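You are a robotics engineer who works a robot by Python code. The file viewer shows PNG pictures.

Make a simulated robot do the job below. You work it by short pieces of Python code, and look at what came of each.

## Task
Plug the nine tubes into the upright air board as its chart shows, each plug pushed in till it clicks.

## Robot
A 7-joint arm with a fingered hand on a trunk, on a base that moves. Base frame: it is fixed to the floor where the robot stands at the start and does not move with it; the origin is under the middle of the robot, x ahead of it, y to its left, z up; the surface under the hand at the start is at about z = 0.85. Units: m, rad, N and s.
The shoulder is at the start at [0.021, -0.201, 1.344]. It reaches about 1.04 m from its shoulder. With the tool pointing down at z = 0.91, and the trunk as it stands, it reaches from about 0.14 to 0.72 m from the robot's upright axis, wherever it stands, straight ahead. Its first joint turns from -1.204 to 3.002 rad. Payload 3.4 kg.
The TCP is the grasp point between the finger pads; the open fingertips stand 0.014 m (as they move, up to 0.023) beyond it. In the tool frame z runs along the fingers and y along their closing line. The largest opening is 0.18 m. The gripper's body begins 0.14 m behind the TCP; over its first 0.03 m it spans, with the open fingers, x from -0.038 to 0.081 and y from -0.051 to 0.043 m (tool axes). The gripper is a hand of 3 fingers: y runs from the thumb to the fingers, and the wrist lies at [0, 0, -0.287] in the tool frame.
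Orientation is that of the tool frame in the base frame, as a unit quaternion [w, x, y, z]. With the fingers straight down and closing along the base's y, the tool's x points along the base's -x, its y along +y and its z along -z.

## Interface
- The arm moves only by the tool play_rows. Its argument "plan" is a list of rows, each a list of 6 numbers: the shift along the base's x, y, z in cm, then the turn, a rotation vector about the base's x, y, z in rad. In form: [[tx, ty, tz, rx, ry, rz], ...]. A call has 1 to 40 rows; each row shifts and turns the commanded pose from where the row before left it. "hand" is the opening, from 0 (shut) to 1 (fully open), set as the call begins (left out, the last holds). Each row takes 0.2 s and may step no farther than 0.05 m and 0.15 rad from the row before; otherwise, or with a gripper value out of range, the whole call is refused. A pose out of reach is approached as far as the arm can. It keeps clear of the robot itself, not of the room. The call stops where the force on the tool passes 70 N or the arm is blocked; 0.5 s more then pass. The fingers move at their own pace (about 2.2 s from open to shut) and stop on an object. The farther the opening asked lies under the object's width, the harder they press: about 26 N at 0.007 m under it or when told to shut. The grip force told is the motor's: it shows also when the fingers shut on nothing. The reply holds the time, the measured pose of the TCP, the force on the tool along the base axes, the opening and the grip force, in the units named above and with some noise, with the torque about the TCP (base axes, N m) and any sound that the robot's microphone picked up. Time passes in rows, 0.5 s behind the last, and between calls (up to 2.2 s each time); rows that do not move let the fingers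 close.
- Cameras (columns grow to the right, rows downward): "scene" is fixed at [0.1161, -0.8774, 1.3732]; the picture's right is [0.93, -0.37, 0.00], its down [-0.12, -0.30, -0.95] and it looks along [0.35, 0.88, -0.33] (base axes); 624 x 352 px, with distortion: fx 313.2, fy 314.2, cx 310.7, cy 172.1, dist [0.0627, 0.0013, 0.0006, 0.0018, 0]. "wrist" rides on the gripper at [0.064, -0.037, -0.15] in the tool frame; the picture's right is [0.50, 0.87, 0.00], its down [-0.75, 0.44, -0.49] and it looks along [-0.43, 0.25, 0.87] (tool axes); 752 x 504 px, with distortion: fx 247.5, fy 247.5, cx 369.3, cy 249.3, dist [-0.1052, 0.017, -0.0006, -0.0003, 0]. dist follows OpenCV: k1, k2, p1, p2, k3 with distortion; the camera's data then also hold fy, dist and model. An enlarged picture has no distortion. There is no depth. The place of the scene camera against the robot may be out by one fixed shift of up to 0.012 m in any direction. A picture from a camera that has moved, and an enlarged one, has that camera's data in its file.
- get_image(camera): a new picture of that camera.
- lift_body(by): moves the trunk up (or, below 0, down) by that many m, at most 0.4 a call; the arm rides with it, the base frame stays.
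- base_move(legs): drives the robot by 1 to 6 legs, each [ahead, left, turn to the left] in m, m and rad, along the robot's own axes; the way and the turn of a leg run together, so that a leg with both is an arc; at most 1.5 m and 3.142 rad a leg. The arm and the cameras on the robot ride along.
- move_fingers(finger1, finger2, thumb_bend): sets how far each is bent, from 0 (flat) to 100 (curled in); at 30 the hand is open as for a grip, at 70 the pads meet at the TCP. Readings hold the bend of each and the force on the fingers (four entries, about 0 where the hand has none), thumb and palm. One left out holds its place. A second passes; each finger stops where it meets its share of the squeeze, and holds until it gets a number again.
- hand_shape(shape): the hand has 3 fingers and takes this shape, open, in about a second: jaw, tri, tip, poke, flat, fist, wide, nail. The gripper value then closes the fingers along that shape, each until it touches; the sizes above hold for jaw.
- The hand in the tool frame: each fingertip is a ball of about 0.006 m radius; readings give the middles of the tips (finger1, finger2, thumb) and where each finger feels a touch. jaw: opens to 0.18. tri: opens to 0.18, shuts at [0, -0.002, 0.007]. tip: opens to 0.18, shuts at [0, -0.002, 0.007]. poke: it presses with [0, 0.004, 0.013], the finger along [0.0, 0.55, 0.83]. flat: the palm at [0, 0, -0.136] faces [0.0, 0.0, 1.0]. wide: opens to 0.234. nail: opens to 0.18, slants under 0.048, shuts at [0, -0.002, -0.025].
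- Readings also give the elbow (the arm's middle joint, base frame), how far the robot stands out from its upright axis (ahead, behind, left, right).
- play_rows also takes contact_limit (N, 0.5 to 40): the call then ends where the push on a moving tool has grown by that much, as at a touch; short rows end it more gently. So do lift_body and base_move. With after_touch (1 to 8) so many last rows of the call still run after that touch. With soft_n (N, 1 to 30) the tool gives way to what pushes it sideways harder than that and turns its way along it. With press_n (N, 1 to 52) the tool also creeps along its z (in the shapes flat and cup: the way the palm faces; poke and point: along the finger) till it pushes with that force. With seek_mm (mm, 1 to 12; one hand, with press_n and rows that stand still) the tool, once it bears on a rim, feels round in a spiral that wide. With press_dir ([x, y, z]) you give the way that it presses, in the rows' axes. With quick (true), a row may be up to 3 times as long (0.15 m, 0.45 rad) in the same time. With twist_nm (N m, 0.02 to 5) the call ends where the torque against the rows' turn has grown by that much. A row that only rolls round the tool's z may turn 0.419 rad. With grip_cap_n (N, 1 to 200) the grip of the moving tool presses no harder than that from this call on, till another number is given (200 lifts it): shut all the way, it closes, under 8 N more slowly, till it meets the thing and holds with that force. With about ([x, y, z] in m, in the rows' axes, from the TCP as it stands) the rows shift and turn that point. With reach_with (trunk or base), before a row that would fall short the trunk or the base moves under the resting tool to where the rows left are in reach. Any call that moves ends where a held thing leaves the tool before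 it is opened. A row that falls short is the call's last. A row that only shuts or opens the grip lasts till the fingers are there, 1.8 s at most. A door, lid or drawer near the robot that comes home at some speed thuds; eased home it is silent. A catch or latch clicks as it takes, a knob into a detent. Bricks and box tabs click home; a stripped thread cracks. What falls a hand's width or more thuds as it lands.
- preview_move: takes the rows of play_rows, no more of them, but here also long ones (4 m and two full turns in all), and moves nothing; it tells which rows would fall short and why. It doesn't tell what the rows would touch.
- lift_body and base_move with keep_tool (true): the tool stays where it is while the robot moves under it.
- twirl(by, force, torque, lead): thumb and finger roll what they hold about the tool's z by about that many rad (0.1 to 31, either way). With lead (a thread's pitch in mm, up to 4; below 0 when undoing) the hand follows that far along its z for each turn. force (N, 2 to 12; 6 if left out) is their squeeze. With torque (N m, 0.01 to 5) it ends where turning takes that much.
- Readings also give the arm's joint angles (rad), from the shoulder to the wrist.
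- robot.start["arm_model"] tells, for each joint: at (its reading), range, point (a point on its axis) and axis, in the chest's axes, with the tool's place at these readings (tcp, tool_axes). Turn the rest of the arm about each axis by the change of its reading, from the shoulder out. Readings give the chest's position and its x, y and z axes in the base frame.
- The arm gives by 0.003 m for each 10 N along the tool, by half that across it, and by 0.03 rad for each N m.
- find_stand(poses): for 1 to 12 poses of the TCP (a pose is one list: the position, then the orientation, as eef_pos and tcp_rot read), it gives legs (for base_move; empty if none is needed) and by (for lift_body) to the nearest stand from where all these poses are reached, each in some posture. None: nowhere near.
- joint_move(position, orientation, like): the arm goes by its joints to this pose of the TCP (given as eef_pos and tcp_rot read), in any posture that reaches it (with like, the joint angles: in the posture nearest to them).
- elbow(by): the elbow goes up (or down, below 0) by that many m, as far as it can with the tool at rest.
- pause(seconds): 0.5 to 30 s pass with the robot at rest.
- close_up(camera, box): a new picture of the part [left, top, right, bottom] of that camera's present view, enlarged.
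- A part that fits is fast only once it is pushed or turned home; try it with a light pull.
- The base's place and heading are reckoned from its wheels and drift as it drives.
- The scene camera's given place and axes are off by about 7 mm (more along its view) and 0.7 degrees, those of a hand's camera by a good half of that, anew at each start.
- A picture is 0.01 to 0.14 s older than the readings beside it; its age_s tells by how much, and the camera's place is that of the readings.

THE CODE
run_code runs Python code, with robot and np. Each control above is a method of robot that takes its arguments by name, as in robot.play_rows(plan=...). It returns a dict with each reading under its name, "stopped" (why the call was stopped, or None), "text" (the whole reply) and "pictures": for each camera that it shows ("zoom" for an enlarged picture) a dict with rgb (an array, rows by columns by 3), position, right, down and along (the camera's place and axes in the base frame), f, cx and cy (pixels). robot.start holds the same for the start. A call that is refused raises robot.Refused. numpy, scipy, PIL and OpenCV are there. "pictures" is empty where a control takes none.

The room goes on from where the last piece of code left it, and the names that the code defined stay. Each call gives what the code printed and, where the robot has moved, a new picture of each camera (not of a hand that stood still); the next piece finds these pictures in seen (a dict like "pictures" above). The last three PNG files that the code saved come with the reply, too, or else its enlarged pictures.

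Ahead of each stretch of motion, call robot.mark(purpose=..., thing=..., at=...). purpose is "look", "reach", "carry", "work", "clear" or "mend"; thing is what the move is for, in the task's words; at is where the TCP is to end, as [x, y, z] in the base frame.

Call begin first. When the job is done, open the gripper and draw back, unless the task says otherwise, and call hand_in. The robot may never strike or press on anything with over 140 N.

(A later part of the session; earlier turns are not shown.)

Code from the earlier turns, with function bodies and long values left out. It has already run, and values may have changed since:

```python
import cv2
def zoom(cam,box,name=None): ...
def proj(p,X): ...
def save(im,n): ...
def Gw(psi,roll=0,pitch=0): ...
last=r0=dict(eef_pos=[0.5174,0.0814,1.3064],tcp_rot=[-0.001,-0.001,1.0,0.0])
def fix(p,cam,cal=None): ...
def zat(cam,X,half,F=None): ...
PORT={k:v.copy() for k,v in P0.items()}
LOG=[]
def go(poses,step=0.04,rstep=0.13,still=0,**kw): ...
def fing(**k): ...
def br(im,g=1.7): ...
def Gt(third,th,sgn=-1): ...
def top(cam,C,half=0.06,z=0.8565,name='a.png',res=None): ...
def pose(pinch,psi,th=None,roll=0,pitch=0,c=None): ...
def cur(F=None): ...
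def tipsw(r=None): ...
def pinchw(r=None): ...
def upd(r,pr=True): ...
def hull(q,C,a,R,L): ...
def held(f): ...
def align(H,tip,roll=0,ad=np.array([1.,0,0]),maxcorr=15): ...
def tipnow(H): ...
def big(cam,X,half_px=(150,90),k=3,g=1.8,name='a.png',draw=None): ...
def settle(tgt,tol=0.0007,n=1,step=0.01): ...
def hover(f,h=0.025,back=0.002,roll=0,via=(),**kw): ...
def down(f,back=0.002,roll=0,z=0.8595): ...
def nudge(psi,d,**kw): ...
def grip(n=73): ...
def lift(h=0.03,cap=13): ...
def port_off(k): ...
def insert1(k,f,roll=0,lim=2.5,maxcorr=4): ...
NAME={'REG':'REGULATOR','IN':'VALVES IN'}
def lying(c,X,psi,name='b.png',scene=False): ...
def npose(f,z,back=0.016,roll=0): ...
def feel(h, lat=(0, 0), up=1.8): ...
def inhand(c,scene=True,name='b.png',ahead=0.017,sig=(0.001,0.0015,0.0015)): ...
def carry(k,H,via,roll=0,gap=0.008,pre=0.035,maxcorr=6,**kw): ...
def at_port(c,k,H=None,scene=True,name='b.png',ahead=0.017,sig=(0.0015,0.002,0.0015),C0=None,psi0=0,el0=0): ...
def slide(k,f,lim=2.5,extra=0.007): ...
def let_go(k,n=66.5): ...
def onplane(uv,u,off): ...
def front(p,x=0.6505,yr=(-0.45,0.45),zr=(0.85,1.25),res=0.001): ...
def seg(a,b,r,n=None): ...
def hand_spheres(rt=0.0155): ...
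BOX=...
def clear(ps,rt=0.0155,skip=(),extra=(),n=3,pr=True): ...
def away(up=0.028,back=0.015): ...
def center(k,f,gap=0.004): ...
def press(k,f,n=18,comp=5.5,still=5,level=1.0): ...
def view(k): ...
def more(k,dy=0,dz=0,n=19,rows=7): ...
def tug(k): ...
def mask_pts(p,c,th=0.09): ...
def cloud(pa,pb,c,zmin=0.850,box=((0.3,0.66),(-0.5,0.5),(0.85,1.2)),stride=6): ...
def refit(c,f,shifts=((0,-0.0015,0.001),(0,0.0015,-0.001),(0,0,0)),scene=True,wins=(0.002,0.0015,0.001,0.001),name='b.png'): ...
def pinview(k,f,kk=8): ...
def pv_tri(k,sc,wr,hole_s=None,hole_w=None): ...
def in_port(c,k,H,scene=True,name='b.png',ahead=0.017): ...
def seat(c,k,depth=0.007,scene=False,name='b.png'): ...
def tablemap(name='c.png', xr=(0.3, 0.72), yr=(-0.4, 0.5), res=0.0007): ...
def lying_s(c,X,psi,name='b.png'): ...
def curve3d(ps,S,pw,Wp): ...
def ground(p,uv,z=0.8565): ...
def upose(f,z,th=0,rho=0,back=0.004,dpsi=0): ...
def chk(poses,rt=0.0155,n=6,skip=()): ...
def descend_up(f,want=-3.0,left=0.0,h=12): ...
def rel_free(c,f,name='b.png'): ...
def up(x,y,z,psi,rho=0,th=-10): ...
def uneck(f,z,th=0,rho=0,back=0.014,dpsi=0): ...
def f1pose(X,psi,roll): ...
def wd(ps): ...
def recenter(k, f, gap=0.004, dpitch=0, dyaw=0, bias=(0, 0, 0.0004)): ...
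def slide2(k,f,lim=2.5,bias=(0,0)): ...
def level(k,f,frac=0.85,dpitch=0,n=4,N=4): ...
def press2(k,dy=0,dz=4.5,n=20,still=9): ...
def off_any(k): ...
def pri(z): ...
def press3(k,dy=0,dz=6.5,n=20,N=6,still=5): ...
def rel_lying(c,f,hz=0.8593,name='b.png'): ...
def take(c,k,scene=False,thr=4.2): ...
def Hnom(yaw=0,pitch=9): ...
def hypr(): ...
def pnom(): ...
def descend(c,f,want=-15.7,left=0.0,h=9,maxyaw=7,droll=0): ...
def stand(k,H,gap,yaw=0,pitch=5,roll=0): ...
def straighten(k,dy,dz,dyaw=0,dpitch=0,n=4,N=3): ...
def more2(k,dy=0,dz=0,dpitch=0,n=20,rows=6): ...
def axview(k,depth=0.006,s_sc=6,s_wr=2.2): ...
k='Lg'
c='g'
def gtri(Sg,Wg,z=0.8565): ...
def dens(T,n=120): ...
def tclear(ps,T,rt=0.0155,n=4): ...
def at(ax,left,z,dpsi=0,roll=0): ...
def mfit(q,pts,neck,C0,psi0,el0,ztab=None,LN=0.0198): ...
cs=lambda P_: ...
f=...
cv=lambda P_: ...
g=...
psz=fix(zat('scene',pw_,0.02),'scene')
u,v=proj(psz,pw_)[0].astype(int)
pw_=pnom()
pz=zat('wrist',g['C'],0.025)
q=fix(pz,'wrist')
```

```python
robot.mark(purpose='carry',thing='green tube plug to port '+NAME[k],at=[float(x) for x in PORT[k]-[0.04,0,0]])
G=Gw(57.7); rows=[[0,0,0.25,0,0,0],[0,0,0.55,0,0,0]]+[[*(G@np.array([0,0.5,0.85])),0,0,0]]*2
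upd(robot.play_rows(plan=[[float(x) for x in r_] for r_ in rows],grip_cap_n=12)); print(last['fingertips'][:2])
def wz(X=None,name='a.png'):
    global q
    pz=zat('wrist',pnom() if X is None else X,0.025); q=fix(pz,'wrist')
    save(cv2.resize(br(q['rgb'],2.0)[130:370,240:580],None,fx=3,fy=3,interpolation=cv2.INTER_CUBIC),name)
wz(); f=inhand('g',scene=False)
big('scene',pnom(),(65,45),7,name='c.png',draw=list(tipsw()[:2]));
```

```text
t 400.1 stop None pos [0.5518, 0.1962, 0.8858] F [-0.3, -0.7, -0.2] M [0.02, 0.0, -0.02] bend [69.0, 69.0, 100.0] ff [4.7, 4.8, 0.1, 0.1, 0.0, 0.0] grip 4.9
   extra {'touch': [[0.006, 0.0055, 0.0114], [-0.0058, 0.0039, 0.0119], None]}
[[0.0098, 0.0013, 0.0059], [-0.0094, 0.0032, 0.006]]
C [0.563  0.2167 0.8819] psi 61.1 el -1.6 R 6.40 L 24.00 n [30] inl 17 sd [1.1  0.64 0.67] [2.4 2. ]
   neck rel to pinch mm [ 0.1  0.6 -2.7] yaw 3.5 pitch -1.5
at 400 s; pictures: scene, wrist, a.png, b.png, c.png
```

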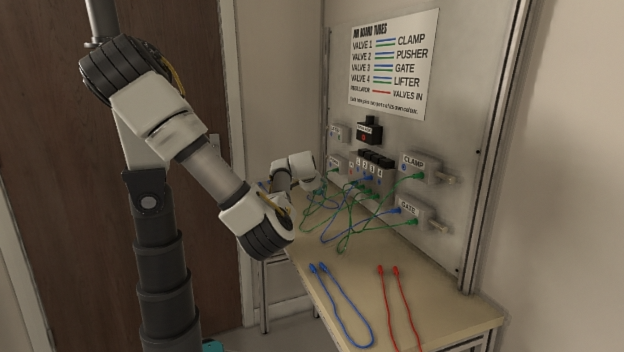

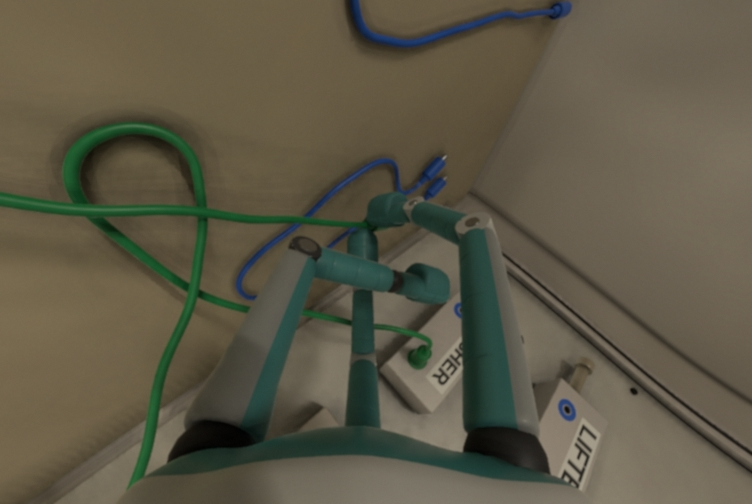

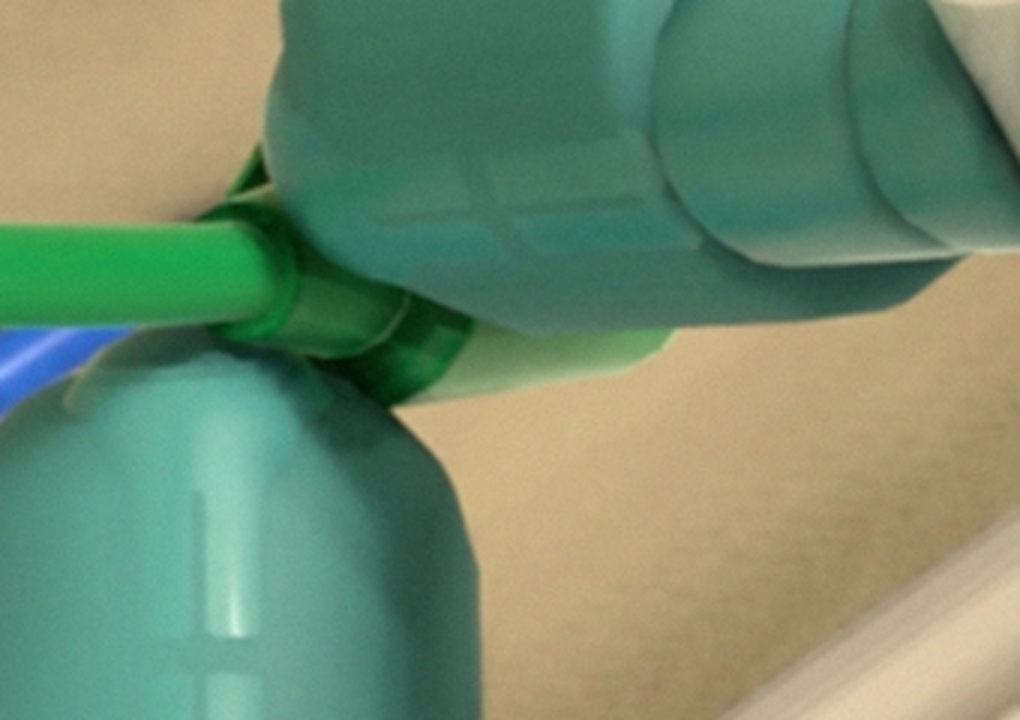

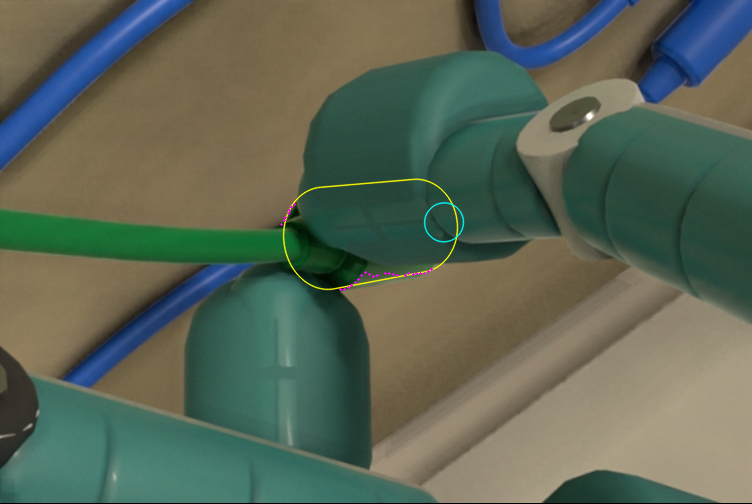

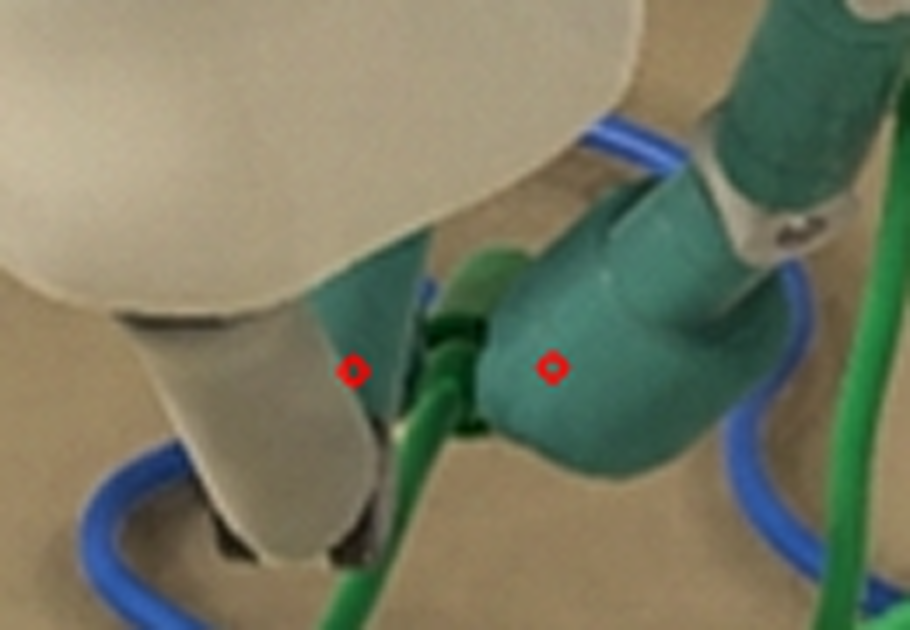

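```python
H=Hnom(3,6)
st=stand(k,H,0.010,yaw=-3,pitch=7); pr=stand(k,H,0.036,yaw=2,pitch=7)
P=[pose((0.537,0.222,0.95),50),pose((0.55,0.215,1.055),24,pitch=4),pr,st]
print([wd(x) for x in P])
if chk(P,rt=0.0095):
    go(P,step=0.03,still=1); print(last['fingertips'][:2])
    f=at_port(c,k,H); pinview(k,f); wz(name='c.png')
```

```text
[0.493, 0.477, 0.526, 0.56]
   min clearance per leg [31, 32, 62, 37]
   every row is in reach
t 402.9 stop None pos [0.5945, 0.1976, 1.1083] F [0.2, 0.2, -0.6] M [-0.01, 0.0, -0.05] bend [71.0, 71.0, 100.0] ff [0.0, 0.1, 0.0, 0.0, 0.0, 0.0] grip 0.0
   err mm [-1.  -0.5  0.2] deg [-0.09  0.09 -0.24] q [0.784, -0.311, -1.059, 1.604, -0.154, -1.927, 1.07]
[[0.0048, 0.0008, 0.0051], [-0.0045, 0.0021, 0.0049]]
   view offset mm [0.  0.2 1.1] ['Lb', 'Pg', 'Pb', 'REG']
C [0.6144 0.1983 1.1113] psi -2.9 el 17.6 R 6.40 L 24.00 n [6, 0] inl 5 sd [1.73 0.75 0.92] [3.7 6.3]
   neck rel to pinch [ 0.3 -0.   1. ] tip - port mm [-14.2  -0.2  14.3]
split at 720
at 404 s; pictures: scene, wrist, b.png, a.png, c.png
```

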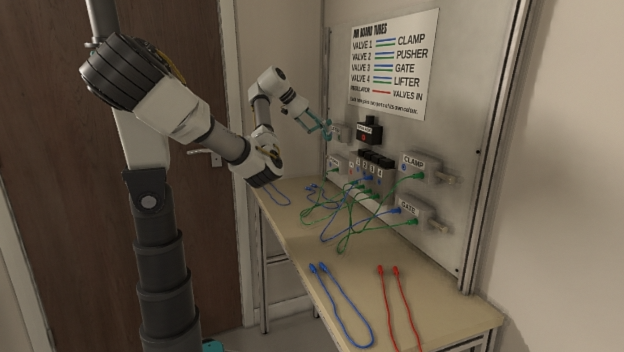

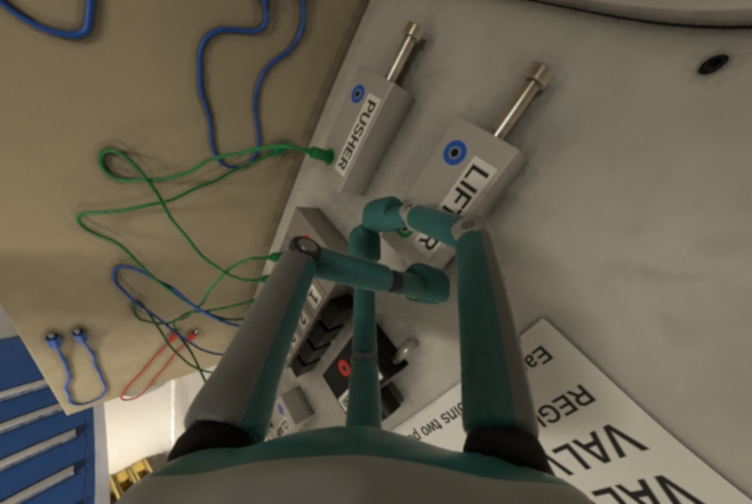

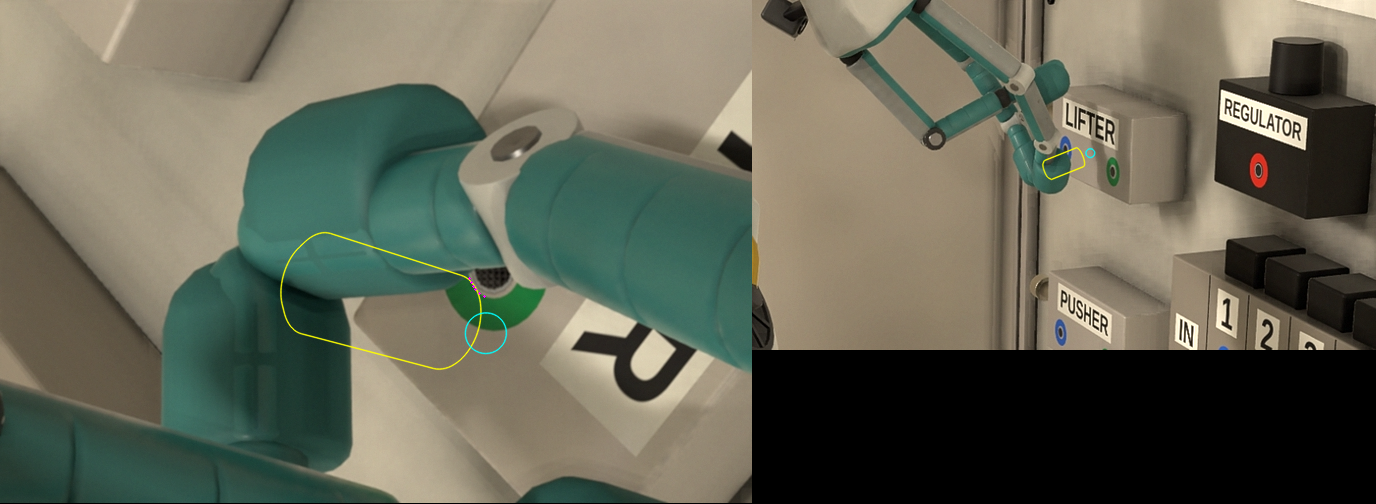

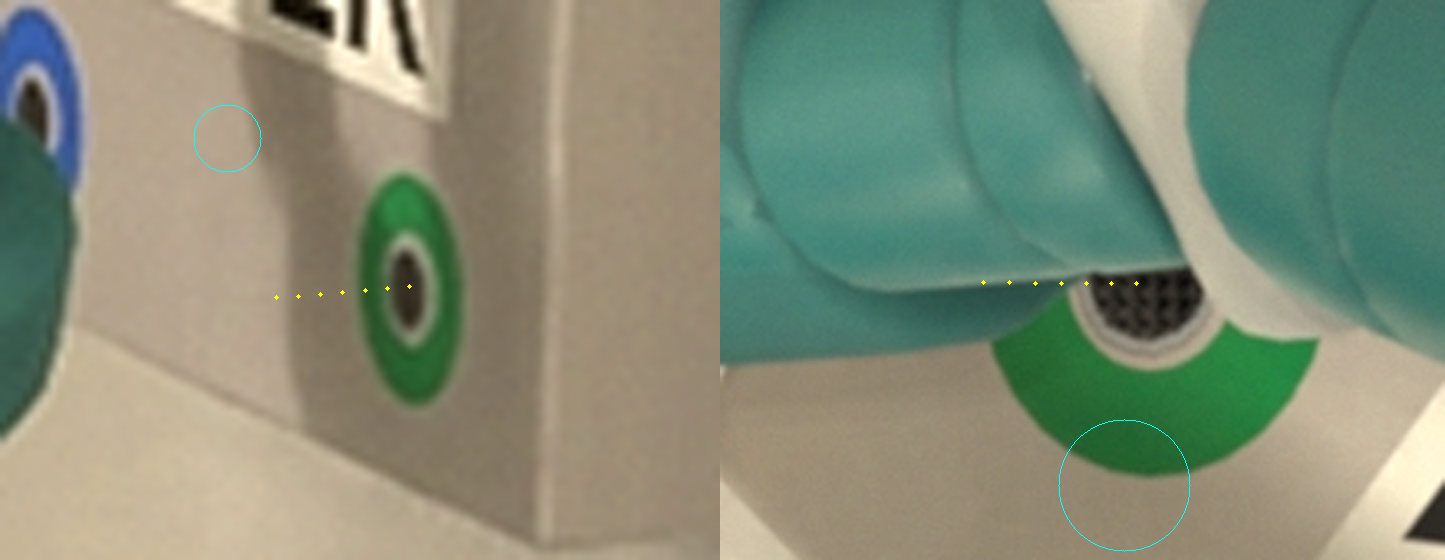

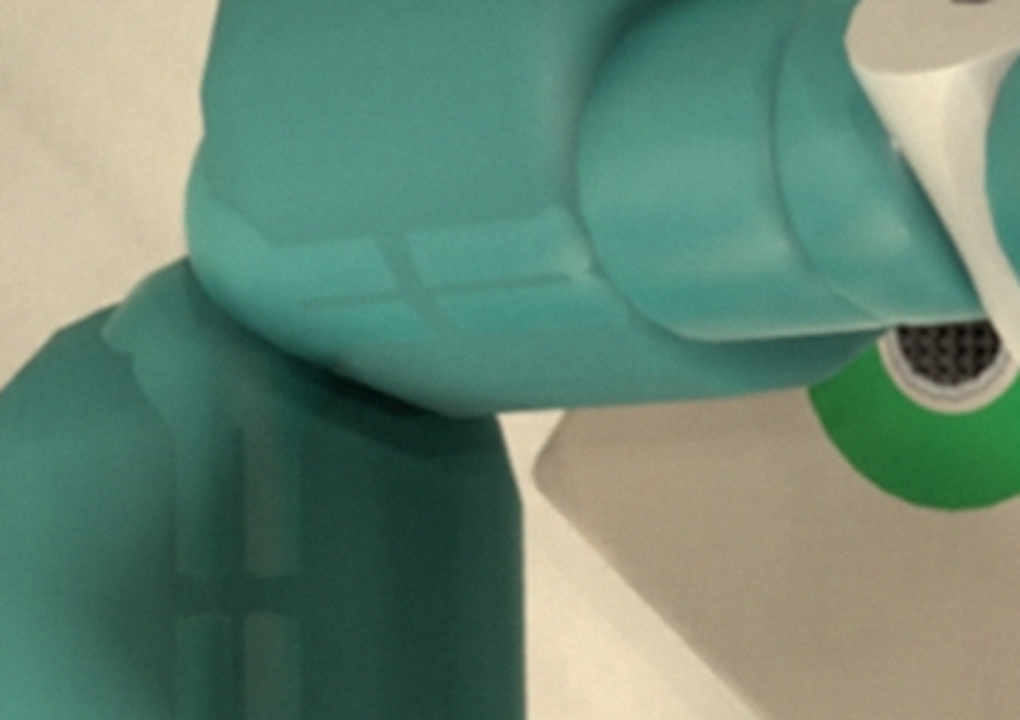

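```python
top('wrist',(0.56,0.18),half=0.12,name='a.png')
za=zoom('scene',[296,156,356,222]); zs=fix(za,'scene'); save(cv2.resize(br(za['rgb']),None,fx=2,fy=2,interpolation=cv2.INTER_CUBIC),'b.png')
zw=zoom('wrist',[70,90,360,284]); save(br(zw['rgb']),'c.png'); zw=fix(zw,'wrist')
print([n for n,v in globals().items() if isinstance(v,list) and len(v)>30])
print(robot.start['arm_model'])
```

```text
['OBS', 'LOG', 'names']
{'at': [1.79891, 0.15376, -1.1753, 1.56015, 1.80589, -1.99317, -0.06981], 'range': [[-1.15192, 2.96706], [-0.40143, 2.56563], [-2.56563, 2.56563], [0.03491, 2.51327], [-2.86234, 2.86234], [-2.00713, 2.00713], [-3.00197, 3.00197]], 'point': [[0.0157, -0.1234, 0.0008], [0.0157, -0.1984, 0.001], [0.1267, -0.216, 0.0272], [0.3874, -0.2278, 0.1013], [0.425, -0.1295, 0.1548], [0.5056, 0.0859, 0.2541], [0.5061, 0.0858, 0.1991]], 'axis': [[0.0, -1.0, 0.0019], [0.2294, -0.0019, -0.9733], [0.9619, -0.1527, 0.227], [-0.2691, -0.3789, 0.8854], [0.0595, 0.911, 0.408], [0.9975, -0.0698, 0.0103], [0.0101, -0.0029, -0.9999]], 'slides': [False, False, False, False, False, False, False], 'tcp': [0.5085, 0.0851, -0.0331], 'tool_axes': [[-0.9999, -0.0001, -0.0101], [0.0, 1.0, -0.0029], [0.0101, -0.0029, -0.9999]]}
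at 404 s; pictures: a.png, b.png, c.png
```

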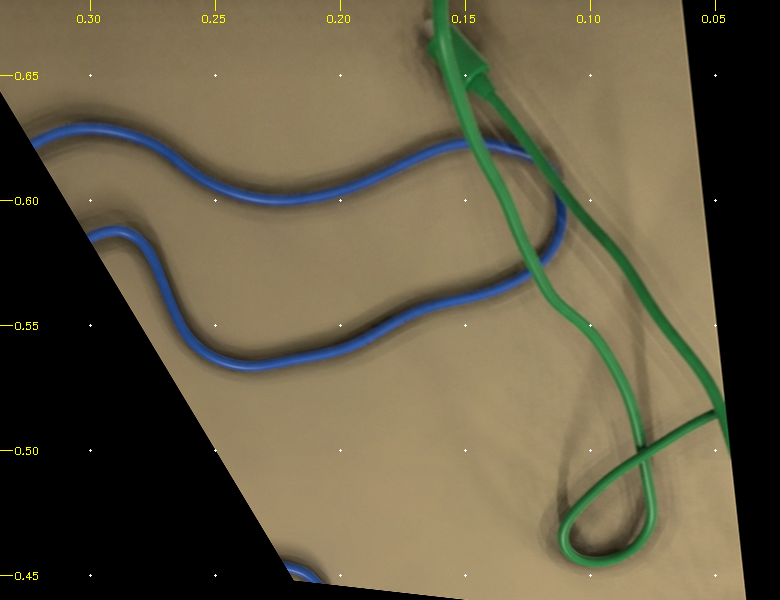

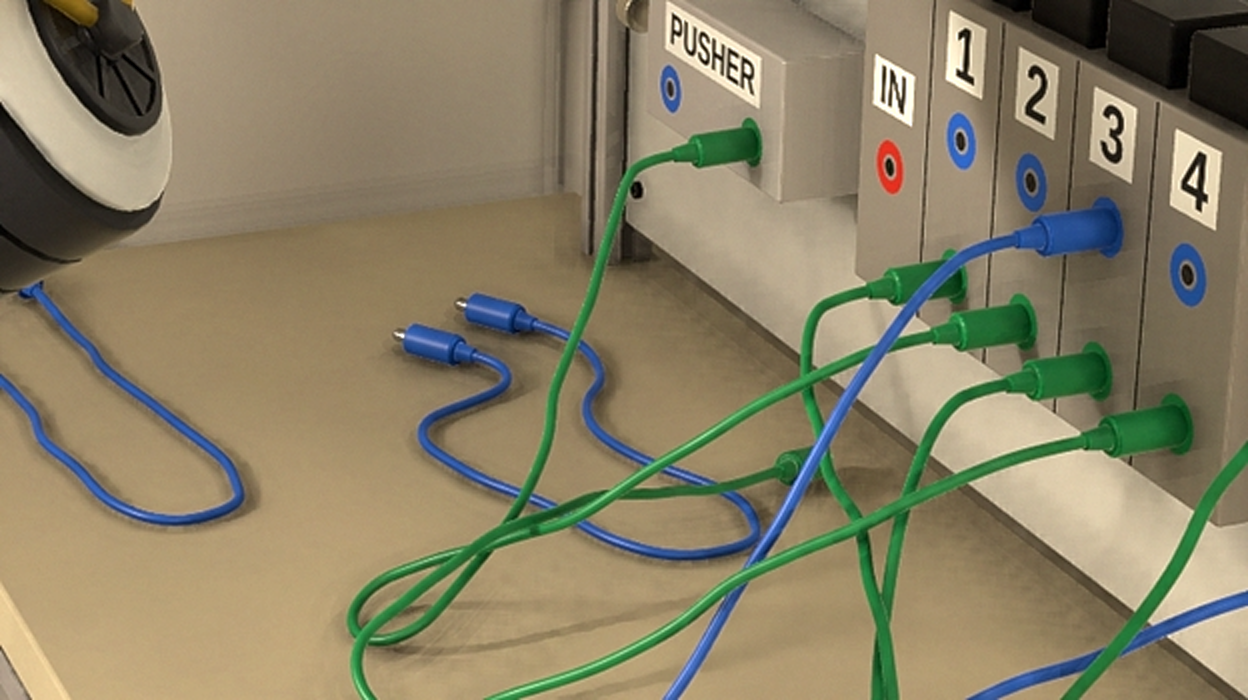

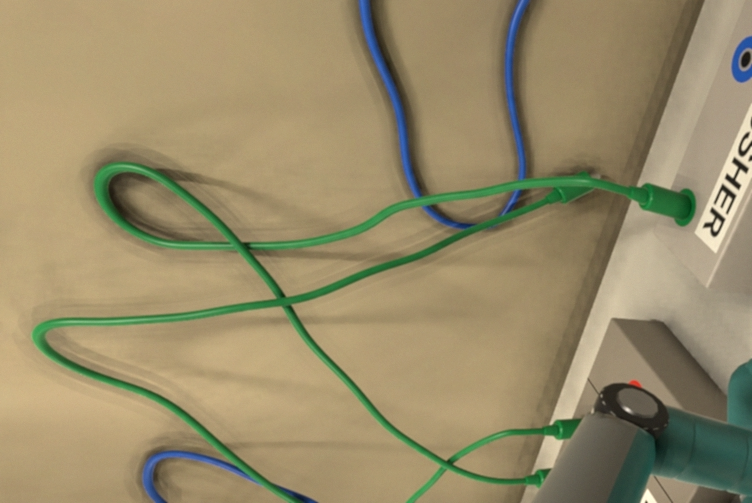

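```python
Gm=Gt('th',50)
for r in LOG:
    ff=r['finger forces']; T=r.get('touch')
    if r['bend'][2]<95: continue
    if min(ff[:2])>1 and T and T[0] and T[1]:
        tp_=np.array(r['fingertips'][:2])*1000; tc=np.array(T[:2])*1000
        off=(Gm.T@(tc-tp_).T).T
        Fx=r.get('mean force',r['ft_force'])
        if np.linalg.norm(Fx)>4: continue
        print('%5.1f'%r['t'],'%.3f %.3f %.3f'%tuple(r['eef_pos']),'ff %.1f %.1f'%tuple(ff[:2]),'sep %.1f'%np.linalg.norm(tp_[0]-tp_[1]),'y %.1f %.1f'%(tp_[0,1],tp_[1,1]),'fw %.1f up %.1f'%(off[:,0].mean(),off[:,2].mean()),'lat %.1f'%((tc[0,0]-tc[1,0])/2),'Fz %.1f'%Fx[2])
    elif r.get('heard') or (r['stopped'] and 'left' in r['stopped']): print('%5.1f'%r['t'],'  --',r.get('heard'),'left' if r['stopped'] else '','%.3f %.3f %.3f'%tuple(r['eef_pos']))
```

```text
left 0.411 0.069 0.857
 35.8 0.413 0.070 0.859 ff 3.8 2.7 sep 22.7 y 7.7 7.0 fw 0.9 up -4.5 lat 9.9 Fz 1.4
 39.0 0.411 0.068 0.877 ff 2.3 2.3 sep 23.1 y 8.2 6.6 fw 0.1 up -0.7 lat 6.6 Fz -0.1
 40.2 0.411 0.068 0.893 ff 6.1 6.3 sep 21.6 y 4.2 5.0 fw -0.5 up -1.0 lat 6.6 Fz -0.3
 43.4 0.602 -0.046 0.980 ff 6.0 6.2 sep 21.6 y 4.2 5.0 fw -0.1 up -0.5 lat 6.4 Fz -0.1
 45.0 0.615 -0.048 0.977 ff 6.0 6.2 sep 21.6 y 4.2 5.0 fw 0.8 up -1.1 lat 6.5 Fz 0.4
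 47.1 0.623 -0.047 0.978 ff 6.4 6.5 sep 20.5 y 2.8 3.8 fw 0.4 up -0.1 lat 5.7 Fz 0.3
 54.4 0.627 -0.047 0.981 ff 5.1 4.7 sep 19.1 y 1.1 4.7 fw 0.2 up -1.1 lat 5.8 Fz -0.4
 63.8 0.608 -0.048 0.969 ff 5.5 4.9 sep 16.4 y 2.6 2.4 fw 1.6 up 0.8 lat 4.5 Fz 0.3
 72.5   -- None left 0.610 -0.047 0.974
 81.7 0.364 0.098 0.858 ff 2.6 2.5 sep 22.6 y 6.0 5.8 fw 1.2 up -2.0 lat 6.3 Fz 0.3
 83.0 0.364 0.099 0.886 ff 2.2 2.1 sep 22.8 y 4.1 5.8 fw 0.6 up -1.8 lat 6.1 Fz 0.0
 87.4 0.602 -0.273 0.977 ff 2.1 2.0 sep 21.6 y 4.1 5.7 fw 0.8 up -1.9 lat 6.0 Fz 0.3
 88.5 0.611 -0.273 0.976 ff 2.0 1.8 sep 21.0 y 4.1 3.6 fw 1.4 up -0.9 lat 5.5 Fz -0.5
 90.4   -- thud left 0.621 -0.274 0.976
 98.0   -- None left 0.586 -0.234 0.858
 98.8 0.587 -0.233 0.860 ff 5.8 5.8 sep 18.2 y 2.5 3.7 fw 5.9 up -3.7 lat 6.3 Fz 1.3
100.3 0.586 -0.234 0.881 ff 4.5 4.4 sep 16.8 y 1.1 1.3 fw 6.5 up -1.9 lat 5.8 Fz 0.1
102.7 0.598 -0.274 0.979 ff 3.8 3.8 sep 15.1 y 0.5 1.4 fw 0.9 up 0.9 lat 3.3 Fz -0.3
103.5 0.598 -0.274 0.979 ff 6.5 6.5 sep 13.4 y 3.3 2.2 fw 1.0 up 0.3 lat 3.4 Fz 0.2
104.7 0.599 -0.274 0.971 ff 6.4 6.4 sep 13.9 y 3.3 4.1 fw 1.0 up -0.1 lat 2.9 Fz 0.0
106.6 0.608 -0.274 0.971 ff 6.6 6.2 sep 13.9 y 3.3 4.1 fw 0.0 up 0.4 lat 3.1 Fz -0.6
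111.8 0.610 -0.274 0.977 ff 1.6 1.3 sep 12.4 y 3.2 3.9 fw 2.6 up -0.1 lat 2.6 Fz -0.4
123.4 0.459 -0.215 0.859 ff 5.3 6.7 sep 14.9 y 3.3 2.9 fw 1.8 up -1.6 lat 4.3 Fz 1.4
124.8 0.447 -0.229 0.882 ff 5.3 5.4 sep 14.1 y 3.3 4.0 fw 0.6 up -1.3 lat 3.0 Fz 1.3
129.3 0.599 0.041 0.973 ff 4.7 4.8 sep 13.0 y 3.1 4.0 fw 0.8 up -1.6 lat 2.5 Fz -0.1
129.8 0.599 0.045 0.977 ff 4.8 4.7 sep 13.0 y 3.1 4.0 fw 0.8 up -1.9 lat 2.8 Fz 0.1
131.6 0.605 0.043 0.978 ff 5.2 4.8 sep 13.0 y 3.1 4.0 fw 0.9 up -1.7 lat 2.8 Fz 0.2
137.4   -- None left 0.606 0.042 0.978
146.4 0.494 -0.179 0.859 ff 5.9 5.6 sep 16.6 y 3.0 3.5 fw 4.7 up -3.0 lat 7.1 Fz 1.4
147.7 0.481 -0.190 0.881 ff 4.5 4.4 sep 17.7 y 1.9 2.3 fw 6.0 up -2.9 lat 6.4 Fz -0.6
148.5 0.481 -0.190 0.880 ff 6.7 6.5 sep 15.9 y 4.5 3.6 fw 5.2 up -1.9 lat 5.4 Fz 0.2
153.8 0.595 -0.275 1.108 ff 4.8 5.0 sep 14.8 y 3.0 2.1 fw 1.1 up 1.0 lat 3.5 Fz 0.4
154.7 0.598 -0.274 1.102 ff 4.8 5.0 sep 14.8 y 3.0 2.1 fw 0.9 up 1.1 lat 3.5 Fz -1.1
156.6 0.609 -0.274 1.103 ff 5.5 5.6 sep 15.5 y 1.9 2.6 fw 1.0 up 0.5 lat 3.9 Fz -0.4
162.8 0.611 -0.273 1.110 ff 1.8 1.2 sep 14.0 y 3.4 0.7 fw 3.1 up -0.8 lat 2.4 Fz -1.3
173.3 0.506 0.074 0.856 ff 5.5 5.7 sep 18.0 y 3.5 4.2 fw 5.3 up -3.0 lat 7.2 Fz 1.1
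174.5 0.506 0.074 0.882 ff 3.7 3.8 sep 15.6 y 0.7 1.2 fw 1.9 up -0.1 lat 3.2 Fz 0.7
175.5 0.506 0.074 0.882 ff 6.4 6.4 sep 13.6 y 4.6 2.8 fw 1.5 up 0.1 lat 2.8 Fz 0.0
178.9 0.513 -0.201 0.973 ff 6.4 6.3 sep 14.5 y 4.6 4.5 fw -0.4 up 0.1 lat 3.2 Fz -0.2
180.9 0.598 -0.200 0.976 ff 6.3 6.4 sep 14.5 y 4.6 4.5 fw -0.6 up -0.4 lat 2.6 Fz -0.7
182.8 0.607 -0.200 0.975 ff 6.4 6.2 sep 14.2 y 4.0 4.5 fw 1.0 up -0.6 lat 3.6 Fz -0.1
187.3 0.610 -0.201 0.977 ff 1.8 1.2 sep 12.9 y 3.3 3.4 fw 1.6 up 0.9 lat 2.2 Fz -0.5
196.2   -- None left 0.459 0.010 0.857
197.1 0.459 0.010 0.859 ff 5.6 5.9 sep 18.0 y 4.2 3.5 fw 5.1 up -3.9 lat 6.7 Fz 1.5
198.4 0.459 0.009 0.882 ff 4.6 4.5 sep 17.2 y 2.8 2.4 fw 5.9 up -3.4 lat 5.7 Fz 1.0
199.2 0.459 0.009 0.881 ff 6.7 6.6 sep 17.6 y 4.4 3.0 fw 6.0 up -1.7 lat 6.0 Fz -0.2
202.5 0.595 -0.046 1.026 ff 6.7 6.4 sep 16.6 y 4.4 3.0 fw 6.3 up -2.3 lat 6.0 Fz -1.1
203.4 0.600 -0.045 1.022 ff 6.7 6.4 sep 16.6 y 4.4 3.0 fw 6.3 up -1.9 lat 5.4 Fz 0.0
205.0 0.608 -0.045 1.022 ff 7.1 6.8 sep 17.5 y 3.8 2.8 fw 6.0 up -1.6 lat 6.4 Fz 0.2
209.7 0.611 -0.047 1.023 ff 2.0 1.8 sep 14.5 y 4.0 5.0 fw 0.6 up -0.7 lat 2.2 Fz -0.5
221.6 0.601 0.086 0.866 ff 2.0 2.1 sep 22.1 y 6.2 5.5 fw 0.6 up -1.0 lat 6.6 Fz 0.5
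222.9   -- None left 0.560 0.084 0.889
230.6 0.591 0.078 0.868 ff 6.4 6.6 sep 11.1 y 2.0 1.3 fw 6.1 up -2.3 lat 2.6 Fz -0.0
231.7 0.584 0.077 0.879 ff 6.6 7.1 sep 10.1 y 4.2 2.2 fw 5.7 up -2.2 lat 2.2 Fz 0.1
233.1   -- None left 0.516 0.070 0.890
250.8 0.549 0.086 0.859 ff 5.2 5.2 sep 15.9 y 3.2 1.5 fw 5.6 up -2.3 lat 6.4 Fz 0.9
252.1 0.550 0.086 0.883 ff 4.7 4.7 sep 15.7 y 2.2 1.5 fw 6.1 up -2.0 lat 5.3 Fz -0.8
253.0 0.550 0.086 0.883 ff 6.6 6.6 sep 15.6 y 6.4 1.5 fw 6.9 up -1.6 lat 5.4 Fz -0.4
256.7 0.447 0.271 1.215 ff 6.7 6.4 sep 16.7 y 5.7 1.5 fw 5.5 up -1.9 lat 5.3 Fz -0.9
260.5 0.384 0.092 1.355 ff 6.7 6.5 sep 16.9 y 5.5 2.4 fw 5.8 up -2.5 lat 5.3 Fz -0.1
264.7 0.437 0.031 1.089 ff 6.6 6.5 sep 16.9 y 5.5 2.4 fw 6.3 up -2.3 lat 5.7 Fz 0.0
268.6 0.594 0.000 0.971 ff 4.7 4.4 sep 13.3 y 5.0 2.9 fw 2.6 up -0.8 lat 2.8 Fz 0.0
269.5 0.599 -0.002 0.970 ff 4.6 4.4 sep 13.3 y 5.0 2.9 fw 2.3 up -1.5 lat 3.0 Fz 0.1
271.3 0.607 0.000 0.969 ff 5.3 5.4 sep 13.1 y 5.0 2.3 fw 2.6 up -2.0 lat 3.6 Fz 0.2
272.6 0.608 -0.003 0.977 ff 6.9 4.4 sep 14.6 y 2.2 2.1 fw 3.9 up -2.4 lat 3.8 Fz -0.8
278.8 0.617 -0.003 0.976 ff 1.5 1.4 sep 23.8 y 11.0 -7.5 fw 0.9 up -0.5 lat 2.9 Fz 2.0
281.9 0.607 0.001 0.975 ff 2.9 4.1 sep 11.9 y 2.0 3.4 fw 4.4 up -1.7 lat 3.4 Fz 0.9
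284.6 0.610 -0.001 0.973 ff 5.3 6.9 sep 14.0 y 4.3 2.3 fw 2.5 up -0.6 lat 4.0 Fz 0.4
288.9   -- None left 0.604 0.002 0.975
298.6   -- None left 0.492 0.161 0.856
305.6   -- None left 0.489 0.109 0.858
307.1 0.487 0.108 0.858 ff 6.4 5.6 sep 17.0 y 3.8 4.2 fw 5.7 up -3.7 lat 7.3 Fz 2.4
308.4 0.488 0.107 0.881 ff 4.2 4.1 sep 16.5 y 0.0 2.2 fw 6.0 up -1.5 lat 5.5 Fz -0.4
309.3 0.488 0.107 0.881 ff 5.3 5.2 sep 15.1 y 1.1 6.4 fw 1.4 up 0.8 lat 2.7 Fz -0.2
310.4 0.487 0.108 0.861 ff 5.3 5.3 sep 14.2 y 0.9 6.4 fw 2.2 up 0.4 lat 3.0 Fz 0.0
316.4 0.489 0.111 0.859 ff 6.1 4.6 sep 17.2 y 3.9 2.5 fw 5.5 up -2.1 lat 5.8 Fz 1.7
317.7 0.490 0.109 0.883 ff 4.4 4.5 sep 17.6 y 1.3 1.8 fw 6.0 up -1.9 lat 5.4 Fz -0.8
322.6 0.594 0.197 0.979 ff 4.3 4.4 sep 17.4 y -0.6 1.8 fw 6.6 up -2.0 lat 5.8 Fz 0.8
323.5 0.601 0.193 0.980 ff 4.4 4.4 sep 17.4 y -0.6 1.8 fw 6.9 up -2.0 lat 5.8 Fz 0.7
325.2 0.610 0.194 0.980 ff 4.5 5.4 sep 16.7 y -0.7 1.8 fw 5.7 up -2.0 lat 5.6 Fz 0.5
326.1 0.610 0.197 0.978 ff 4.5 6.1 sep 16.5 y -0.7 0.1 fw 6.7 up -2.1 lat 6.3 Fz -0.1
340.4 0.509 0.309 0.859 ff 4.8 5.5 sep 15.9 y 3.2 3.2 fw 5.8 up -2.7 lat 6.4 Fz 1.0
341.6 0.508 0.308 0.883 ff 4.5 4.6 sep 17.1 y 1.3 1.7 fw 6.3 up -1.8 lat 5.3 Fz 0.8
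347.1 0.548 -0.085 0.994 ff 4.7 4.7 sep 17.9 y 3.5 -0.5 fw 5.5 up -2.0 lat 5.2 Fz 0.2
348.3 0.597 -0.090 0.977 ff 4.7 4.7 sep 18.2 y 3.5 -0.5 fw 6.0 up -2.3 lat 5.7 Fz -0.2
349.9 0.605 -0.090 0.978 ff 4.7 4.8 sep 18.3 y 3.5 0.0 fw 5.1 up -2.1 lat 4.9 Fz 0.9
351.6 0.611 -0.090 0.978 ff 5.3 4.7 sep 15.4 y 1.3 -2.0 fw 3.9 up -1.0 lat 4.3 Fz 0.0
352.6 0.612 -0.093 0.979 ff 6.3 5.5 sep 16.2 y -0.4 -2.0 fw 3.6 up -2.0 lat 4.4 Fz -0.3
362.8   -- None left 0.610 -0.097 0.981
374.0   -- None left 0.476 0.310 0.857
375.8 0.476 0.312 0.858 ff 4.8 5.2 sep 21.5 y 4.3 4.8 fw 2.4 up -2.0 lat 7.8 Fz 2.1
377.1 0.477 0.311 0.881 ff 2.7 2.8 sep 15.8 y 3.7 3.7 fw 5.7 up -2.9 lat 6.0 Fz -0.4
378.0 0.477 0.312 0.881 ff 5.5 5.5 sep 17.6 y 2.0 2.0 fw 6.1 up -2.0 lat 6.2 Fz 0.0
382.0 0.592 0.200 1.107 ff 5.5 5.4 sep 17.5 y 2.0 3.2 fw 6.9 up -3.1 lat 6.3 Fz -0.5
383.2 0.601 0.197 1.111 ff 5.4 5.5 sep 17.5 y 2.0 3.2 fw 7.3 up -2.8 lat 6.0 Fz 0.1
384.8 0.612 0.197 1.110 ff 5.2 6.0 sep 15.6 y -0.7 5.5 fw 5.4 up -2.8 lat 5.0 Fz 0.4
386.0   -- None left 0.573 0.208 1.083
393.9   -- None left 0.563 0.190 0.856
394.9 0.563 0.191 0.857 ff 5.7 4.9 sep 17.7 y 4.3 3.3 fw 1.8 up -0.9 lat 6.5 Fz 1.7
396.1   -- None left 0.562 0.191 0.863
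398.6 0.561 0.190 0.862 ff 4.7 4.8 sep 19.3 y 1.3 3.2 fw 6.4 up -1.8 lat 6.1 Fz 0.3
400.1 0.552 0.196 0.886 ff 4.7 4.8 sep 19.3 y 1.3 3.2 fw 5.9 up -1.8 lat 5.9 Fz -0.2
at 404 s; pictures: none, as the robot has not moved
```

```python
h=lambda L:[((x+0.5)/2-0.5,(y+0.5)/2-0.5) for x,y in L]
print('G4'); o=curve3d(zs,h([(778,472),(740,484),(690,492),(640,494),(600,497),(560,510),(500,535),(440,572),(380,622),(358,660)]),zw,[(558,195),(520,212),(470,232),(420,255),(370,271),(320,292),(285,302),(220,310),(150,318),(80,321),(45,324),(37,335),(50,352),(90,375),(150,397),(190,425),(230,460),(280,495)])
print('2g'); o2=curve3d(zs,h([(935,337),(880,347),(830,370),(770,400),(700,440),(640,478),(590,510),(530,532),(450,556),(380,578)]),zw,[(530,480),(490,480),(450,467),(410,445),(375,415),(345,378),(310,340),(285,305),(262,272),(240,245),(200,205),(160,175),(125,166)])
print('1g'); o3=curve3d(zs,h([(868,292),(830,300),(810,325),(807,370),(820,440),(850,510)]),zw,[(545,431),(510,432),(480,440),(450,460),(425,485),(410,502)])
print('Pg'); o4=curve3d(zs,h([(672,156),(640,166),(620,200),(600,270),(575,340),(555,390),(548,440),(525,500),(480,565)]),zw,[(636,194),(600,184),(560,181),(500,187),(440,198),(400,207),(370,224),(330,238),(280,245),(200,245),(150,238),(110,208)])
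f=lying('g',(0.657,0.154),38,scene=True)
```

```text
G4
[389. 236.] [[0.638, 0.142, 0.863]]
[370. 242.] [[0.616, 0.128, 0.868]]
[345. 246.] [[0.588, 0.113, 0.875]]
[320. 247.] [[0.562, 0.1, 0.884]]
[300. 248.] [[0.543, 0.091, 0.89], [0.498, -0.009, 0.939]]
[280. 255.] [[0.523, 0.078, 0.894], [0.489, 0.0, 0.932]]
[250. 267.] [[0.496, 0.067, 0.894], [0.475, 0.016, 0.919]]
[220. 286.] [[0.471, 0.056, 0.889], [0.458, 0.025, 0.905]]
[190. 311.] [[0.446, 0.045, 0.88], [0.44, 0.03, 0.889]]
[179. 330.] [[0.435, 0.037, 0.872], [0.433, 0.033, 0.875]]
2g
[467. 168.] [[0.619, 0.0, 0.973]]
[440. 173.] [[0.601, 0.002, 0.971]]
[415. 185.] [[0.585, 0.006, 0.964]]
[385. 200.] [[0.567, 0.013, 0.953]]
[350. 220.] [[0.548, 0.025, 0.937]]
[320. 239.] [[0.534, 0.04, 0.92]]
[295. 255.] [[0.522, 0.052, 0.905]]
[265. 266.] [[0.509, 0.072, 0.89]]
[225. 278.] [[0.49, 0.098, 0.873]]
[190. 289.] [[0.47, 0.112, 0.862]]
1g
[434. 146.] [[0.618, 0.043, 0.973]]
[415. 150.] [[0.604, 0.044, 0.972]]
[405. 162.] [[0.593, 0.036, 0.967]]
[403. 185.] [[0.583, 0.018, 0.959]]
[410. 220.] [[0.57, -0.018, 0.951]]
[425. 255.] []
Pg
[336.  78.] [[0.617, 0.197, 0.972]]
[320.  83.] [[0.604, 0.197, 0.97]]
[310. 100.] [[0.593, 0.19, 0.96]]
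[300. 135.] [[0.578, 0.173, 0.94]]
[287. 170.] [[0.56, 0.154, 0.922]]
[277. 195.] [[0.546, 0.138, 0.911]]
[274. 220.] [[0.536, 0.122, 0.9]]
[262. 250.] [[0.52, 0.104, 0.887]]
[240. 282.] [[0.498, 0.089, 0.873]]
C [0.6565 0.1526 0.8565] psi 41.6 el -0.0 R 6.40 L 24.00 n [79, 34] inl 62 sd [0.05 0.05 0.02] [0.3 0.1]
pinch rel to plug [-12.9  74.  249.8]
at 404 s; pictures: b.png
```

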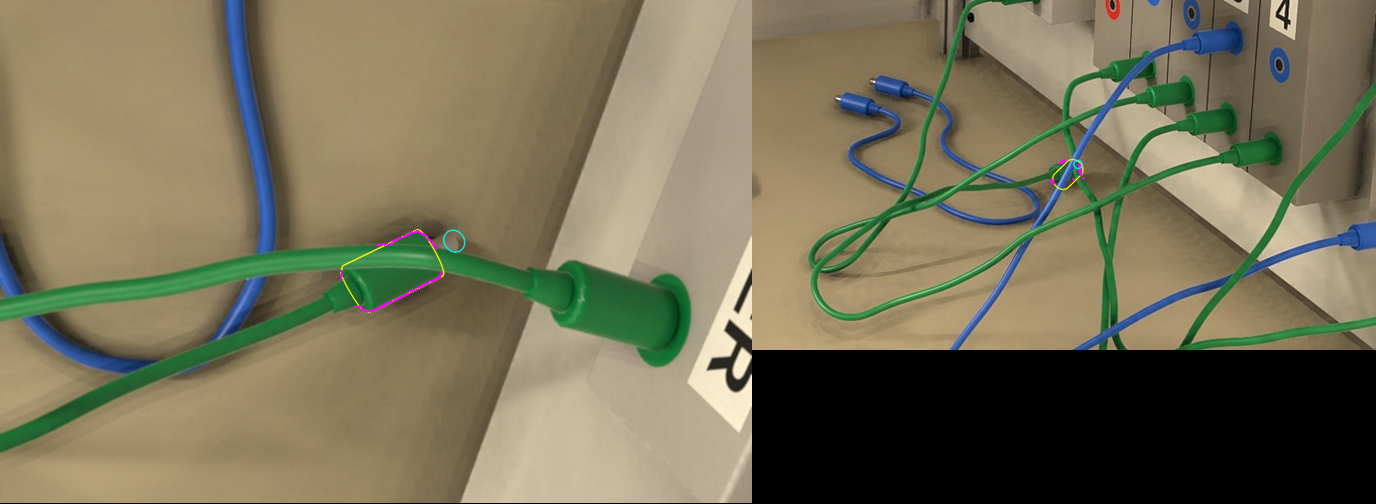

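```python
TG4=np.array([x[0] for x in o if x]); T2g=np.array([x[0] for x in o2 if x]); T1g=np.array([x[0] for x in o3 if x]); TPg=np.array([x[0] for x in o4 if x])
print(BOX)
for r in LOG:
    if r['t'] in (124.8,153.8,175.5,268.6,103.5): print(r['fingertips'][:2],r['touch'][:2])
N0=np.array([0.644,0.143,0.8615])
def ap(back,upz,psi=40,pitch=0,left=0):
    X=N0+Gw(psi)@np.array([-back,left,upz])/1000; return pose(X,psi,pitch=pitch,c=np.array([0,0.0078,0.0072]))
for psi,pitch in ((40,0),(40,6),(34,4)):
    print('psi',psi,pitch)
    for b,u in ((0,3),(10,20),(40,45),(70,80),(80,130)):
        ps_=ap(b,u,psi,pitch); print(b,u,wd(ps_),[ (n_,tclear(ps_,T,n=1)[0][:2]) for n_,T in (('G4',TG4),('2g',T2g),('1g',T1g),('Pg',TPg))],end=''); clear(ps_,n=2)
```

```text
{'valve': ([0.65, -0.114, 0.95], [0.7, 0.116, 1.073]), 'sol': ([0.655, -0.11, 1.07], [0.7, 0.065, 1.095]), 'reg': ([0.65, -0.03, 1.122], [0.7, 0.07, 1.19]), 'board': ([0.7, -1, 0.85], [0.8, 1, 2]), 'postR': ([0.675, -0.44, 0.85], [0.72, -0.385, 2]), 'postL': ([0.675, 0.385, 0.85], [0.72, 0.44, 2]), 'P': ([0.65, 0.173, 0.957], [0.7, 0.297, 1.014]), 'Prod': ([0.662, 0.297, 0.97], [0.69, 0.36, 0.996]), 'L': ([0.65, 0.173, 1.0870000000000002], [0.7, 0.297, 1.1440000000000001]), 'Lrod': ([0.662, 0.297, 1.1], [0.69, 0.36, 1.1260000000000001]), 'G': ([0.65, -0.297, 0.957], [0.7, -0.173, 1.014]), 'Grod': ([0.662, -0.36, 0.97], [0.69, -0.297, 0.996]), 'C': ([0.65, -0.297, 1.0870000000000002], [0.7, -0.173, 1.1440000000000001]), 'Crod': ([0.662, -0.36, 1.1], [0.69, -0.297, 1.1260000000000001])}
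[[0.0071, 0.0033, 0.0062], [-0.0063, 0.0022, 0.0059]] [[0.0039, 0.0042, 0.0062], [-0.0029, 0.003, 0.0071]]
[[0.007, 0.0033, 0.0048], [-0.0071, 0.004, 0.005]] [[0.0032, 0.0031, 0.0059], [-0.0029, 0.0031, 0.0065]]
[[0.008, 0.003, 0.007], [-0.0068, 0.0021, 0.0067]] [[0.0042, 0.004, 0.0069], [-0.0029, 0.004, 0.0073]]
[[0.007, 0.0046, 0.005], [-0.0065, 0.0028, 0.0051]] [[0.0029, 0.0055, 0.0063], [-0.0027, 0.0039, 0.006]]
[[0.008, 0.005, 0.0057], [-0.0051, 0.0029, 0.0051]] [[0.004, 0.0055, 0.008], [-0.0016, 0.0044, 0.0078]]
psi 40 0
0 3 0.573 [('G4', ('f1dist', 3)), ('2g', ('palm', -4)), ('1g', ('f2prox', 7)), ('Pg', ('f1prox', 1))]   clear [(4, '1gtube', 'f2prox'), (10, 'valve', 'f2prox')]
10 20 0.556 [('G4', ('f1dist', 11)), ('2g', ('palm', 8)), ('1g', ('f2prox', 1)), ('Pg', ('f1mid', 9))]   clear [(-3, '1gtube', 'f2prox'), (6, 'valve', 'f2prox')]
40 45 0.518 [('G4', ('f1dist', 27)), ('2g', ('thprox', 8)), ('1g', ('f2prox', -8)), ('Pg', ('f1mid', 20))]   clear [(-10, '1gtube', 'f2prox'), (0, '1gplug', 'f2prox')]
70 80 0.477 [('G4', ('f1dist', 52)), ('2g', ('thprox', 21)), ('1g', ('f2mid', 4)), ('Pg', ('f1thim', 39))]   clear [(0, '1gtube', 'f2mid'), (15, '1gplug', 'f2mid')]
80 130 0.447 [('G4', ('f1thim', 98)), ('2g', ('f2thim', 62)), ('1g', ('f2thim', 29)), ('Pg', ('f1thim', 75))]   clear [(26, '1gtube', 'f2thim'), (34, '1gplug', 'f2thim')]
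psi 40 6
0 3 0.578 [('G4', ('f1dist', 3)), ('2g', ('palm', 9)), ('1g', ('palm', 6)), ('Pg', ('f1prox', 1))]   clear [(1, '1gtube', 'palm'), (3, 'valve', 'f2prox')]
10 20 0.562 [('G4', ('f1dist', 11)), ('2g', ('palm', 19)), ('1g', ('f2prox', 5)), ('Pg', ('f1mid', 9))]   clear [(1, 'valve', 'f2prox'), (3, '1gtube', 'f2prox')]
40 45 0.525 [('G4', ('f1dist', 27)), ('2g', ('thprox', 16)), ('1g', ('f2prox', -2)), ('Pg', ('f1mid', 20))]   clear [(-3, '1gtube', 'f2prox'), (-2, '1gplug', 'f2prox')]
70 80 0.484 [('G4', ('f1dist', 52)), ('2g', ('thprox', 27)), ('1g', ('f2mid', 6)), ('Pg', ('f1thim', 39))]   clear [(3, '1gtube', 'f2mid'), (14, '1gplug', 'f2mid')]
80 130 0.457 [('G4', ('f1dist', 98)), ('2g', ('f2thim', 63)), ('1g', ('f2thim', 29)), ('Pg', ('f1thim', 75))]   clear [(26, '1gtube', 'f2thim'), (34, '1gplug', 'f2thim')]
psi 34 4
0 3 0.572 [('G4', ('thprox', -3)), ('2g', ('palm', 14)), ('1g', ('f2prox', 15)), ('Pg', ('f1prox', -3))]   clear [(9, 'valve', 'f2prox'), (11, '1gtube', 'f2prox')]
10 20 0.555 [('G4', ('thprox', 8)), ('2g', ('thprox', 24)), ('1g', ('f2prox', 9)), ('Pg', ('f1mid', 4))]   clear [(6, '1gtube', 'f2prox'), (10, 'valve', 'f2prox')]
40 45 0.517 [('G4', ('thprox', 26)), ('2g', ('thprox', 22)), ('1g', ('f2prox', -1)), ('Pg', ('f1mid', 14))]   clear [(-2, '1gtube', 'f2prox'), (8, '1gplug', 'f2prox')]
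70 80 0.475 [('G4', ('f1dist', 53)), ('2g', ('thprox', 35)), ('1g', ('f2mid', 13)), ('Pg', ('f1thim', 32))]   clear [(7, '1gtube', 'f2mid'), (25, '1gplug', 'f2mid')]
80 130 0.446 [('G4', ('f1dist', 98)), ('2g', ('f2thim', 67)), ('1g', ('f2thim', 36)), ('Pg', ('f1thim', 69))]   clear [(31, '1gtube', 'f2thim'), (41, '1gplug', 'f2thim')]
at 404 s; pictures: none, as the robot has not moved
```

```python
robot.mark(purpose='mend',thing='fallen green plug for LIFTER',at=[0.64,0.14,0.865])
fing(finger1=66.5,finger2=66.5)
P=[pose((0.575,0.14,1.04),22,pitch=4),ap(68,88,35,2,left=14),ap(40,46,35,2,left=12),ap(12,20,35,2,left=3)]
for ps_ in P: print(wd(ps_),[ (n_,tclear(ps_,T,n=1)[0][:2]) for n_,T in (('G4',TG4),('2g',T2g),('1g',T1g),('Pg',TPg))])
if chk(P):
    go(P,step=0.025,still=1,contact_limit=None) if False else go(P,step=0.025,still=1)
    wz(N0); big('scene',N0,(65,45),7,name='b.png',draw=list(tipsw()[:2]))
```

```text
t 404.7 stop None pos [0.5944, 0.1979, 1.1082] F [-0.07, 0.18, 0.13] M [0.01, 0.01, -0.01] bend [66.0, 66.0, 100.0] ff [0.0, 0.0, 0.1, 0.1, 0.0, 0.0] grip 0.0
0.453 [('G4', ('f2thim', 150)), ('2g', ('f2thim', 129)), ('1g', ('f2thim', 97)), ('Pg', ('f1thim', 80))]
0.469 [('G4', ('thprox', 61)), ('2g', ('thprox', 47)), ('1g', ('f2mid', 27)), ('Pg', ('f1thim', 27))]
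0.513 [('G4', ('thprox', 21)), ('2g', ('thprox', 26)), ('1g', ('f2prox', 8)), ('Pg', ('f1mid', 5))]
0.551 [('G4', ('thprox', 5)), ('2g', ('thprox', 20)), ('1g', ('f2prox', 10)), ('Pg', ('f1mid', 2))]
   min clearance per leg [39, 21, 5, 5]
   every row is in reach
t 407.7 stop None pos [0.6237, 0.1301, 0.8802] F [-0.2, 0.4, 0.5] M [0.01, 0.0, 0.01] bend [66.0, 66.0, 100.0] ff [0.0, 0.1, 0.0, 0.2, 0.0, 0.1] grip 0.1
   err mm [-0.5 -0.2 -0.9] deg [0.18 0.37 0.03] q [0.499, 0.234, -1.065, 1.698, 0.134, -0.995, 0.569]
at 408 s; pictures: scene, wrist, a.png, b.png
```

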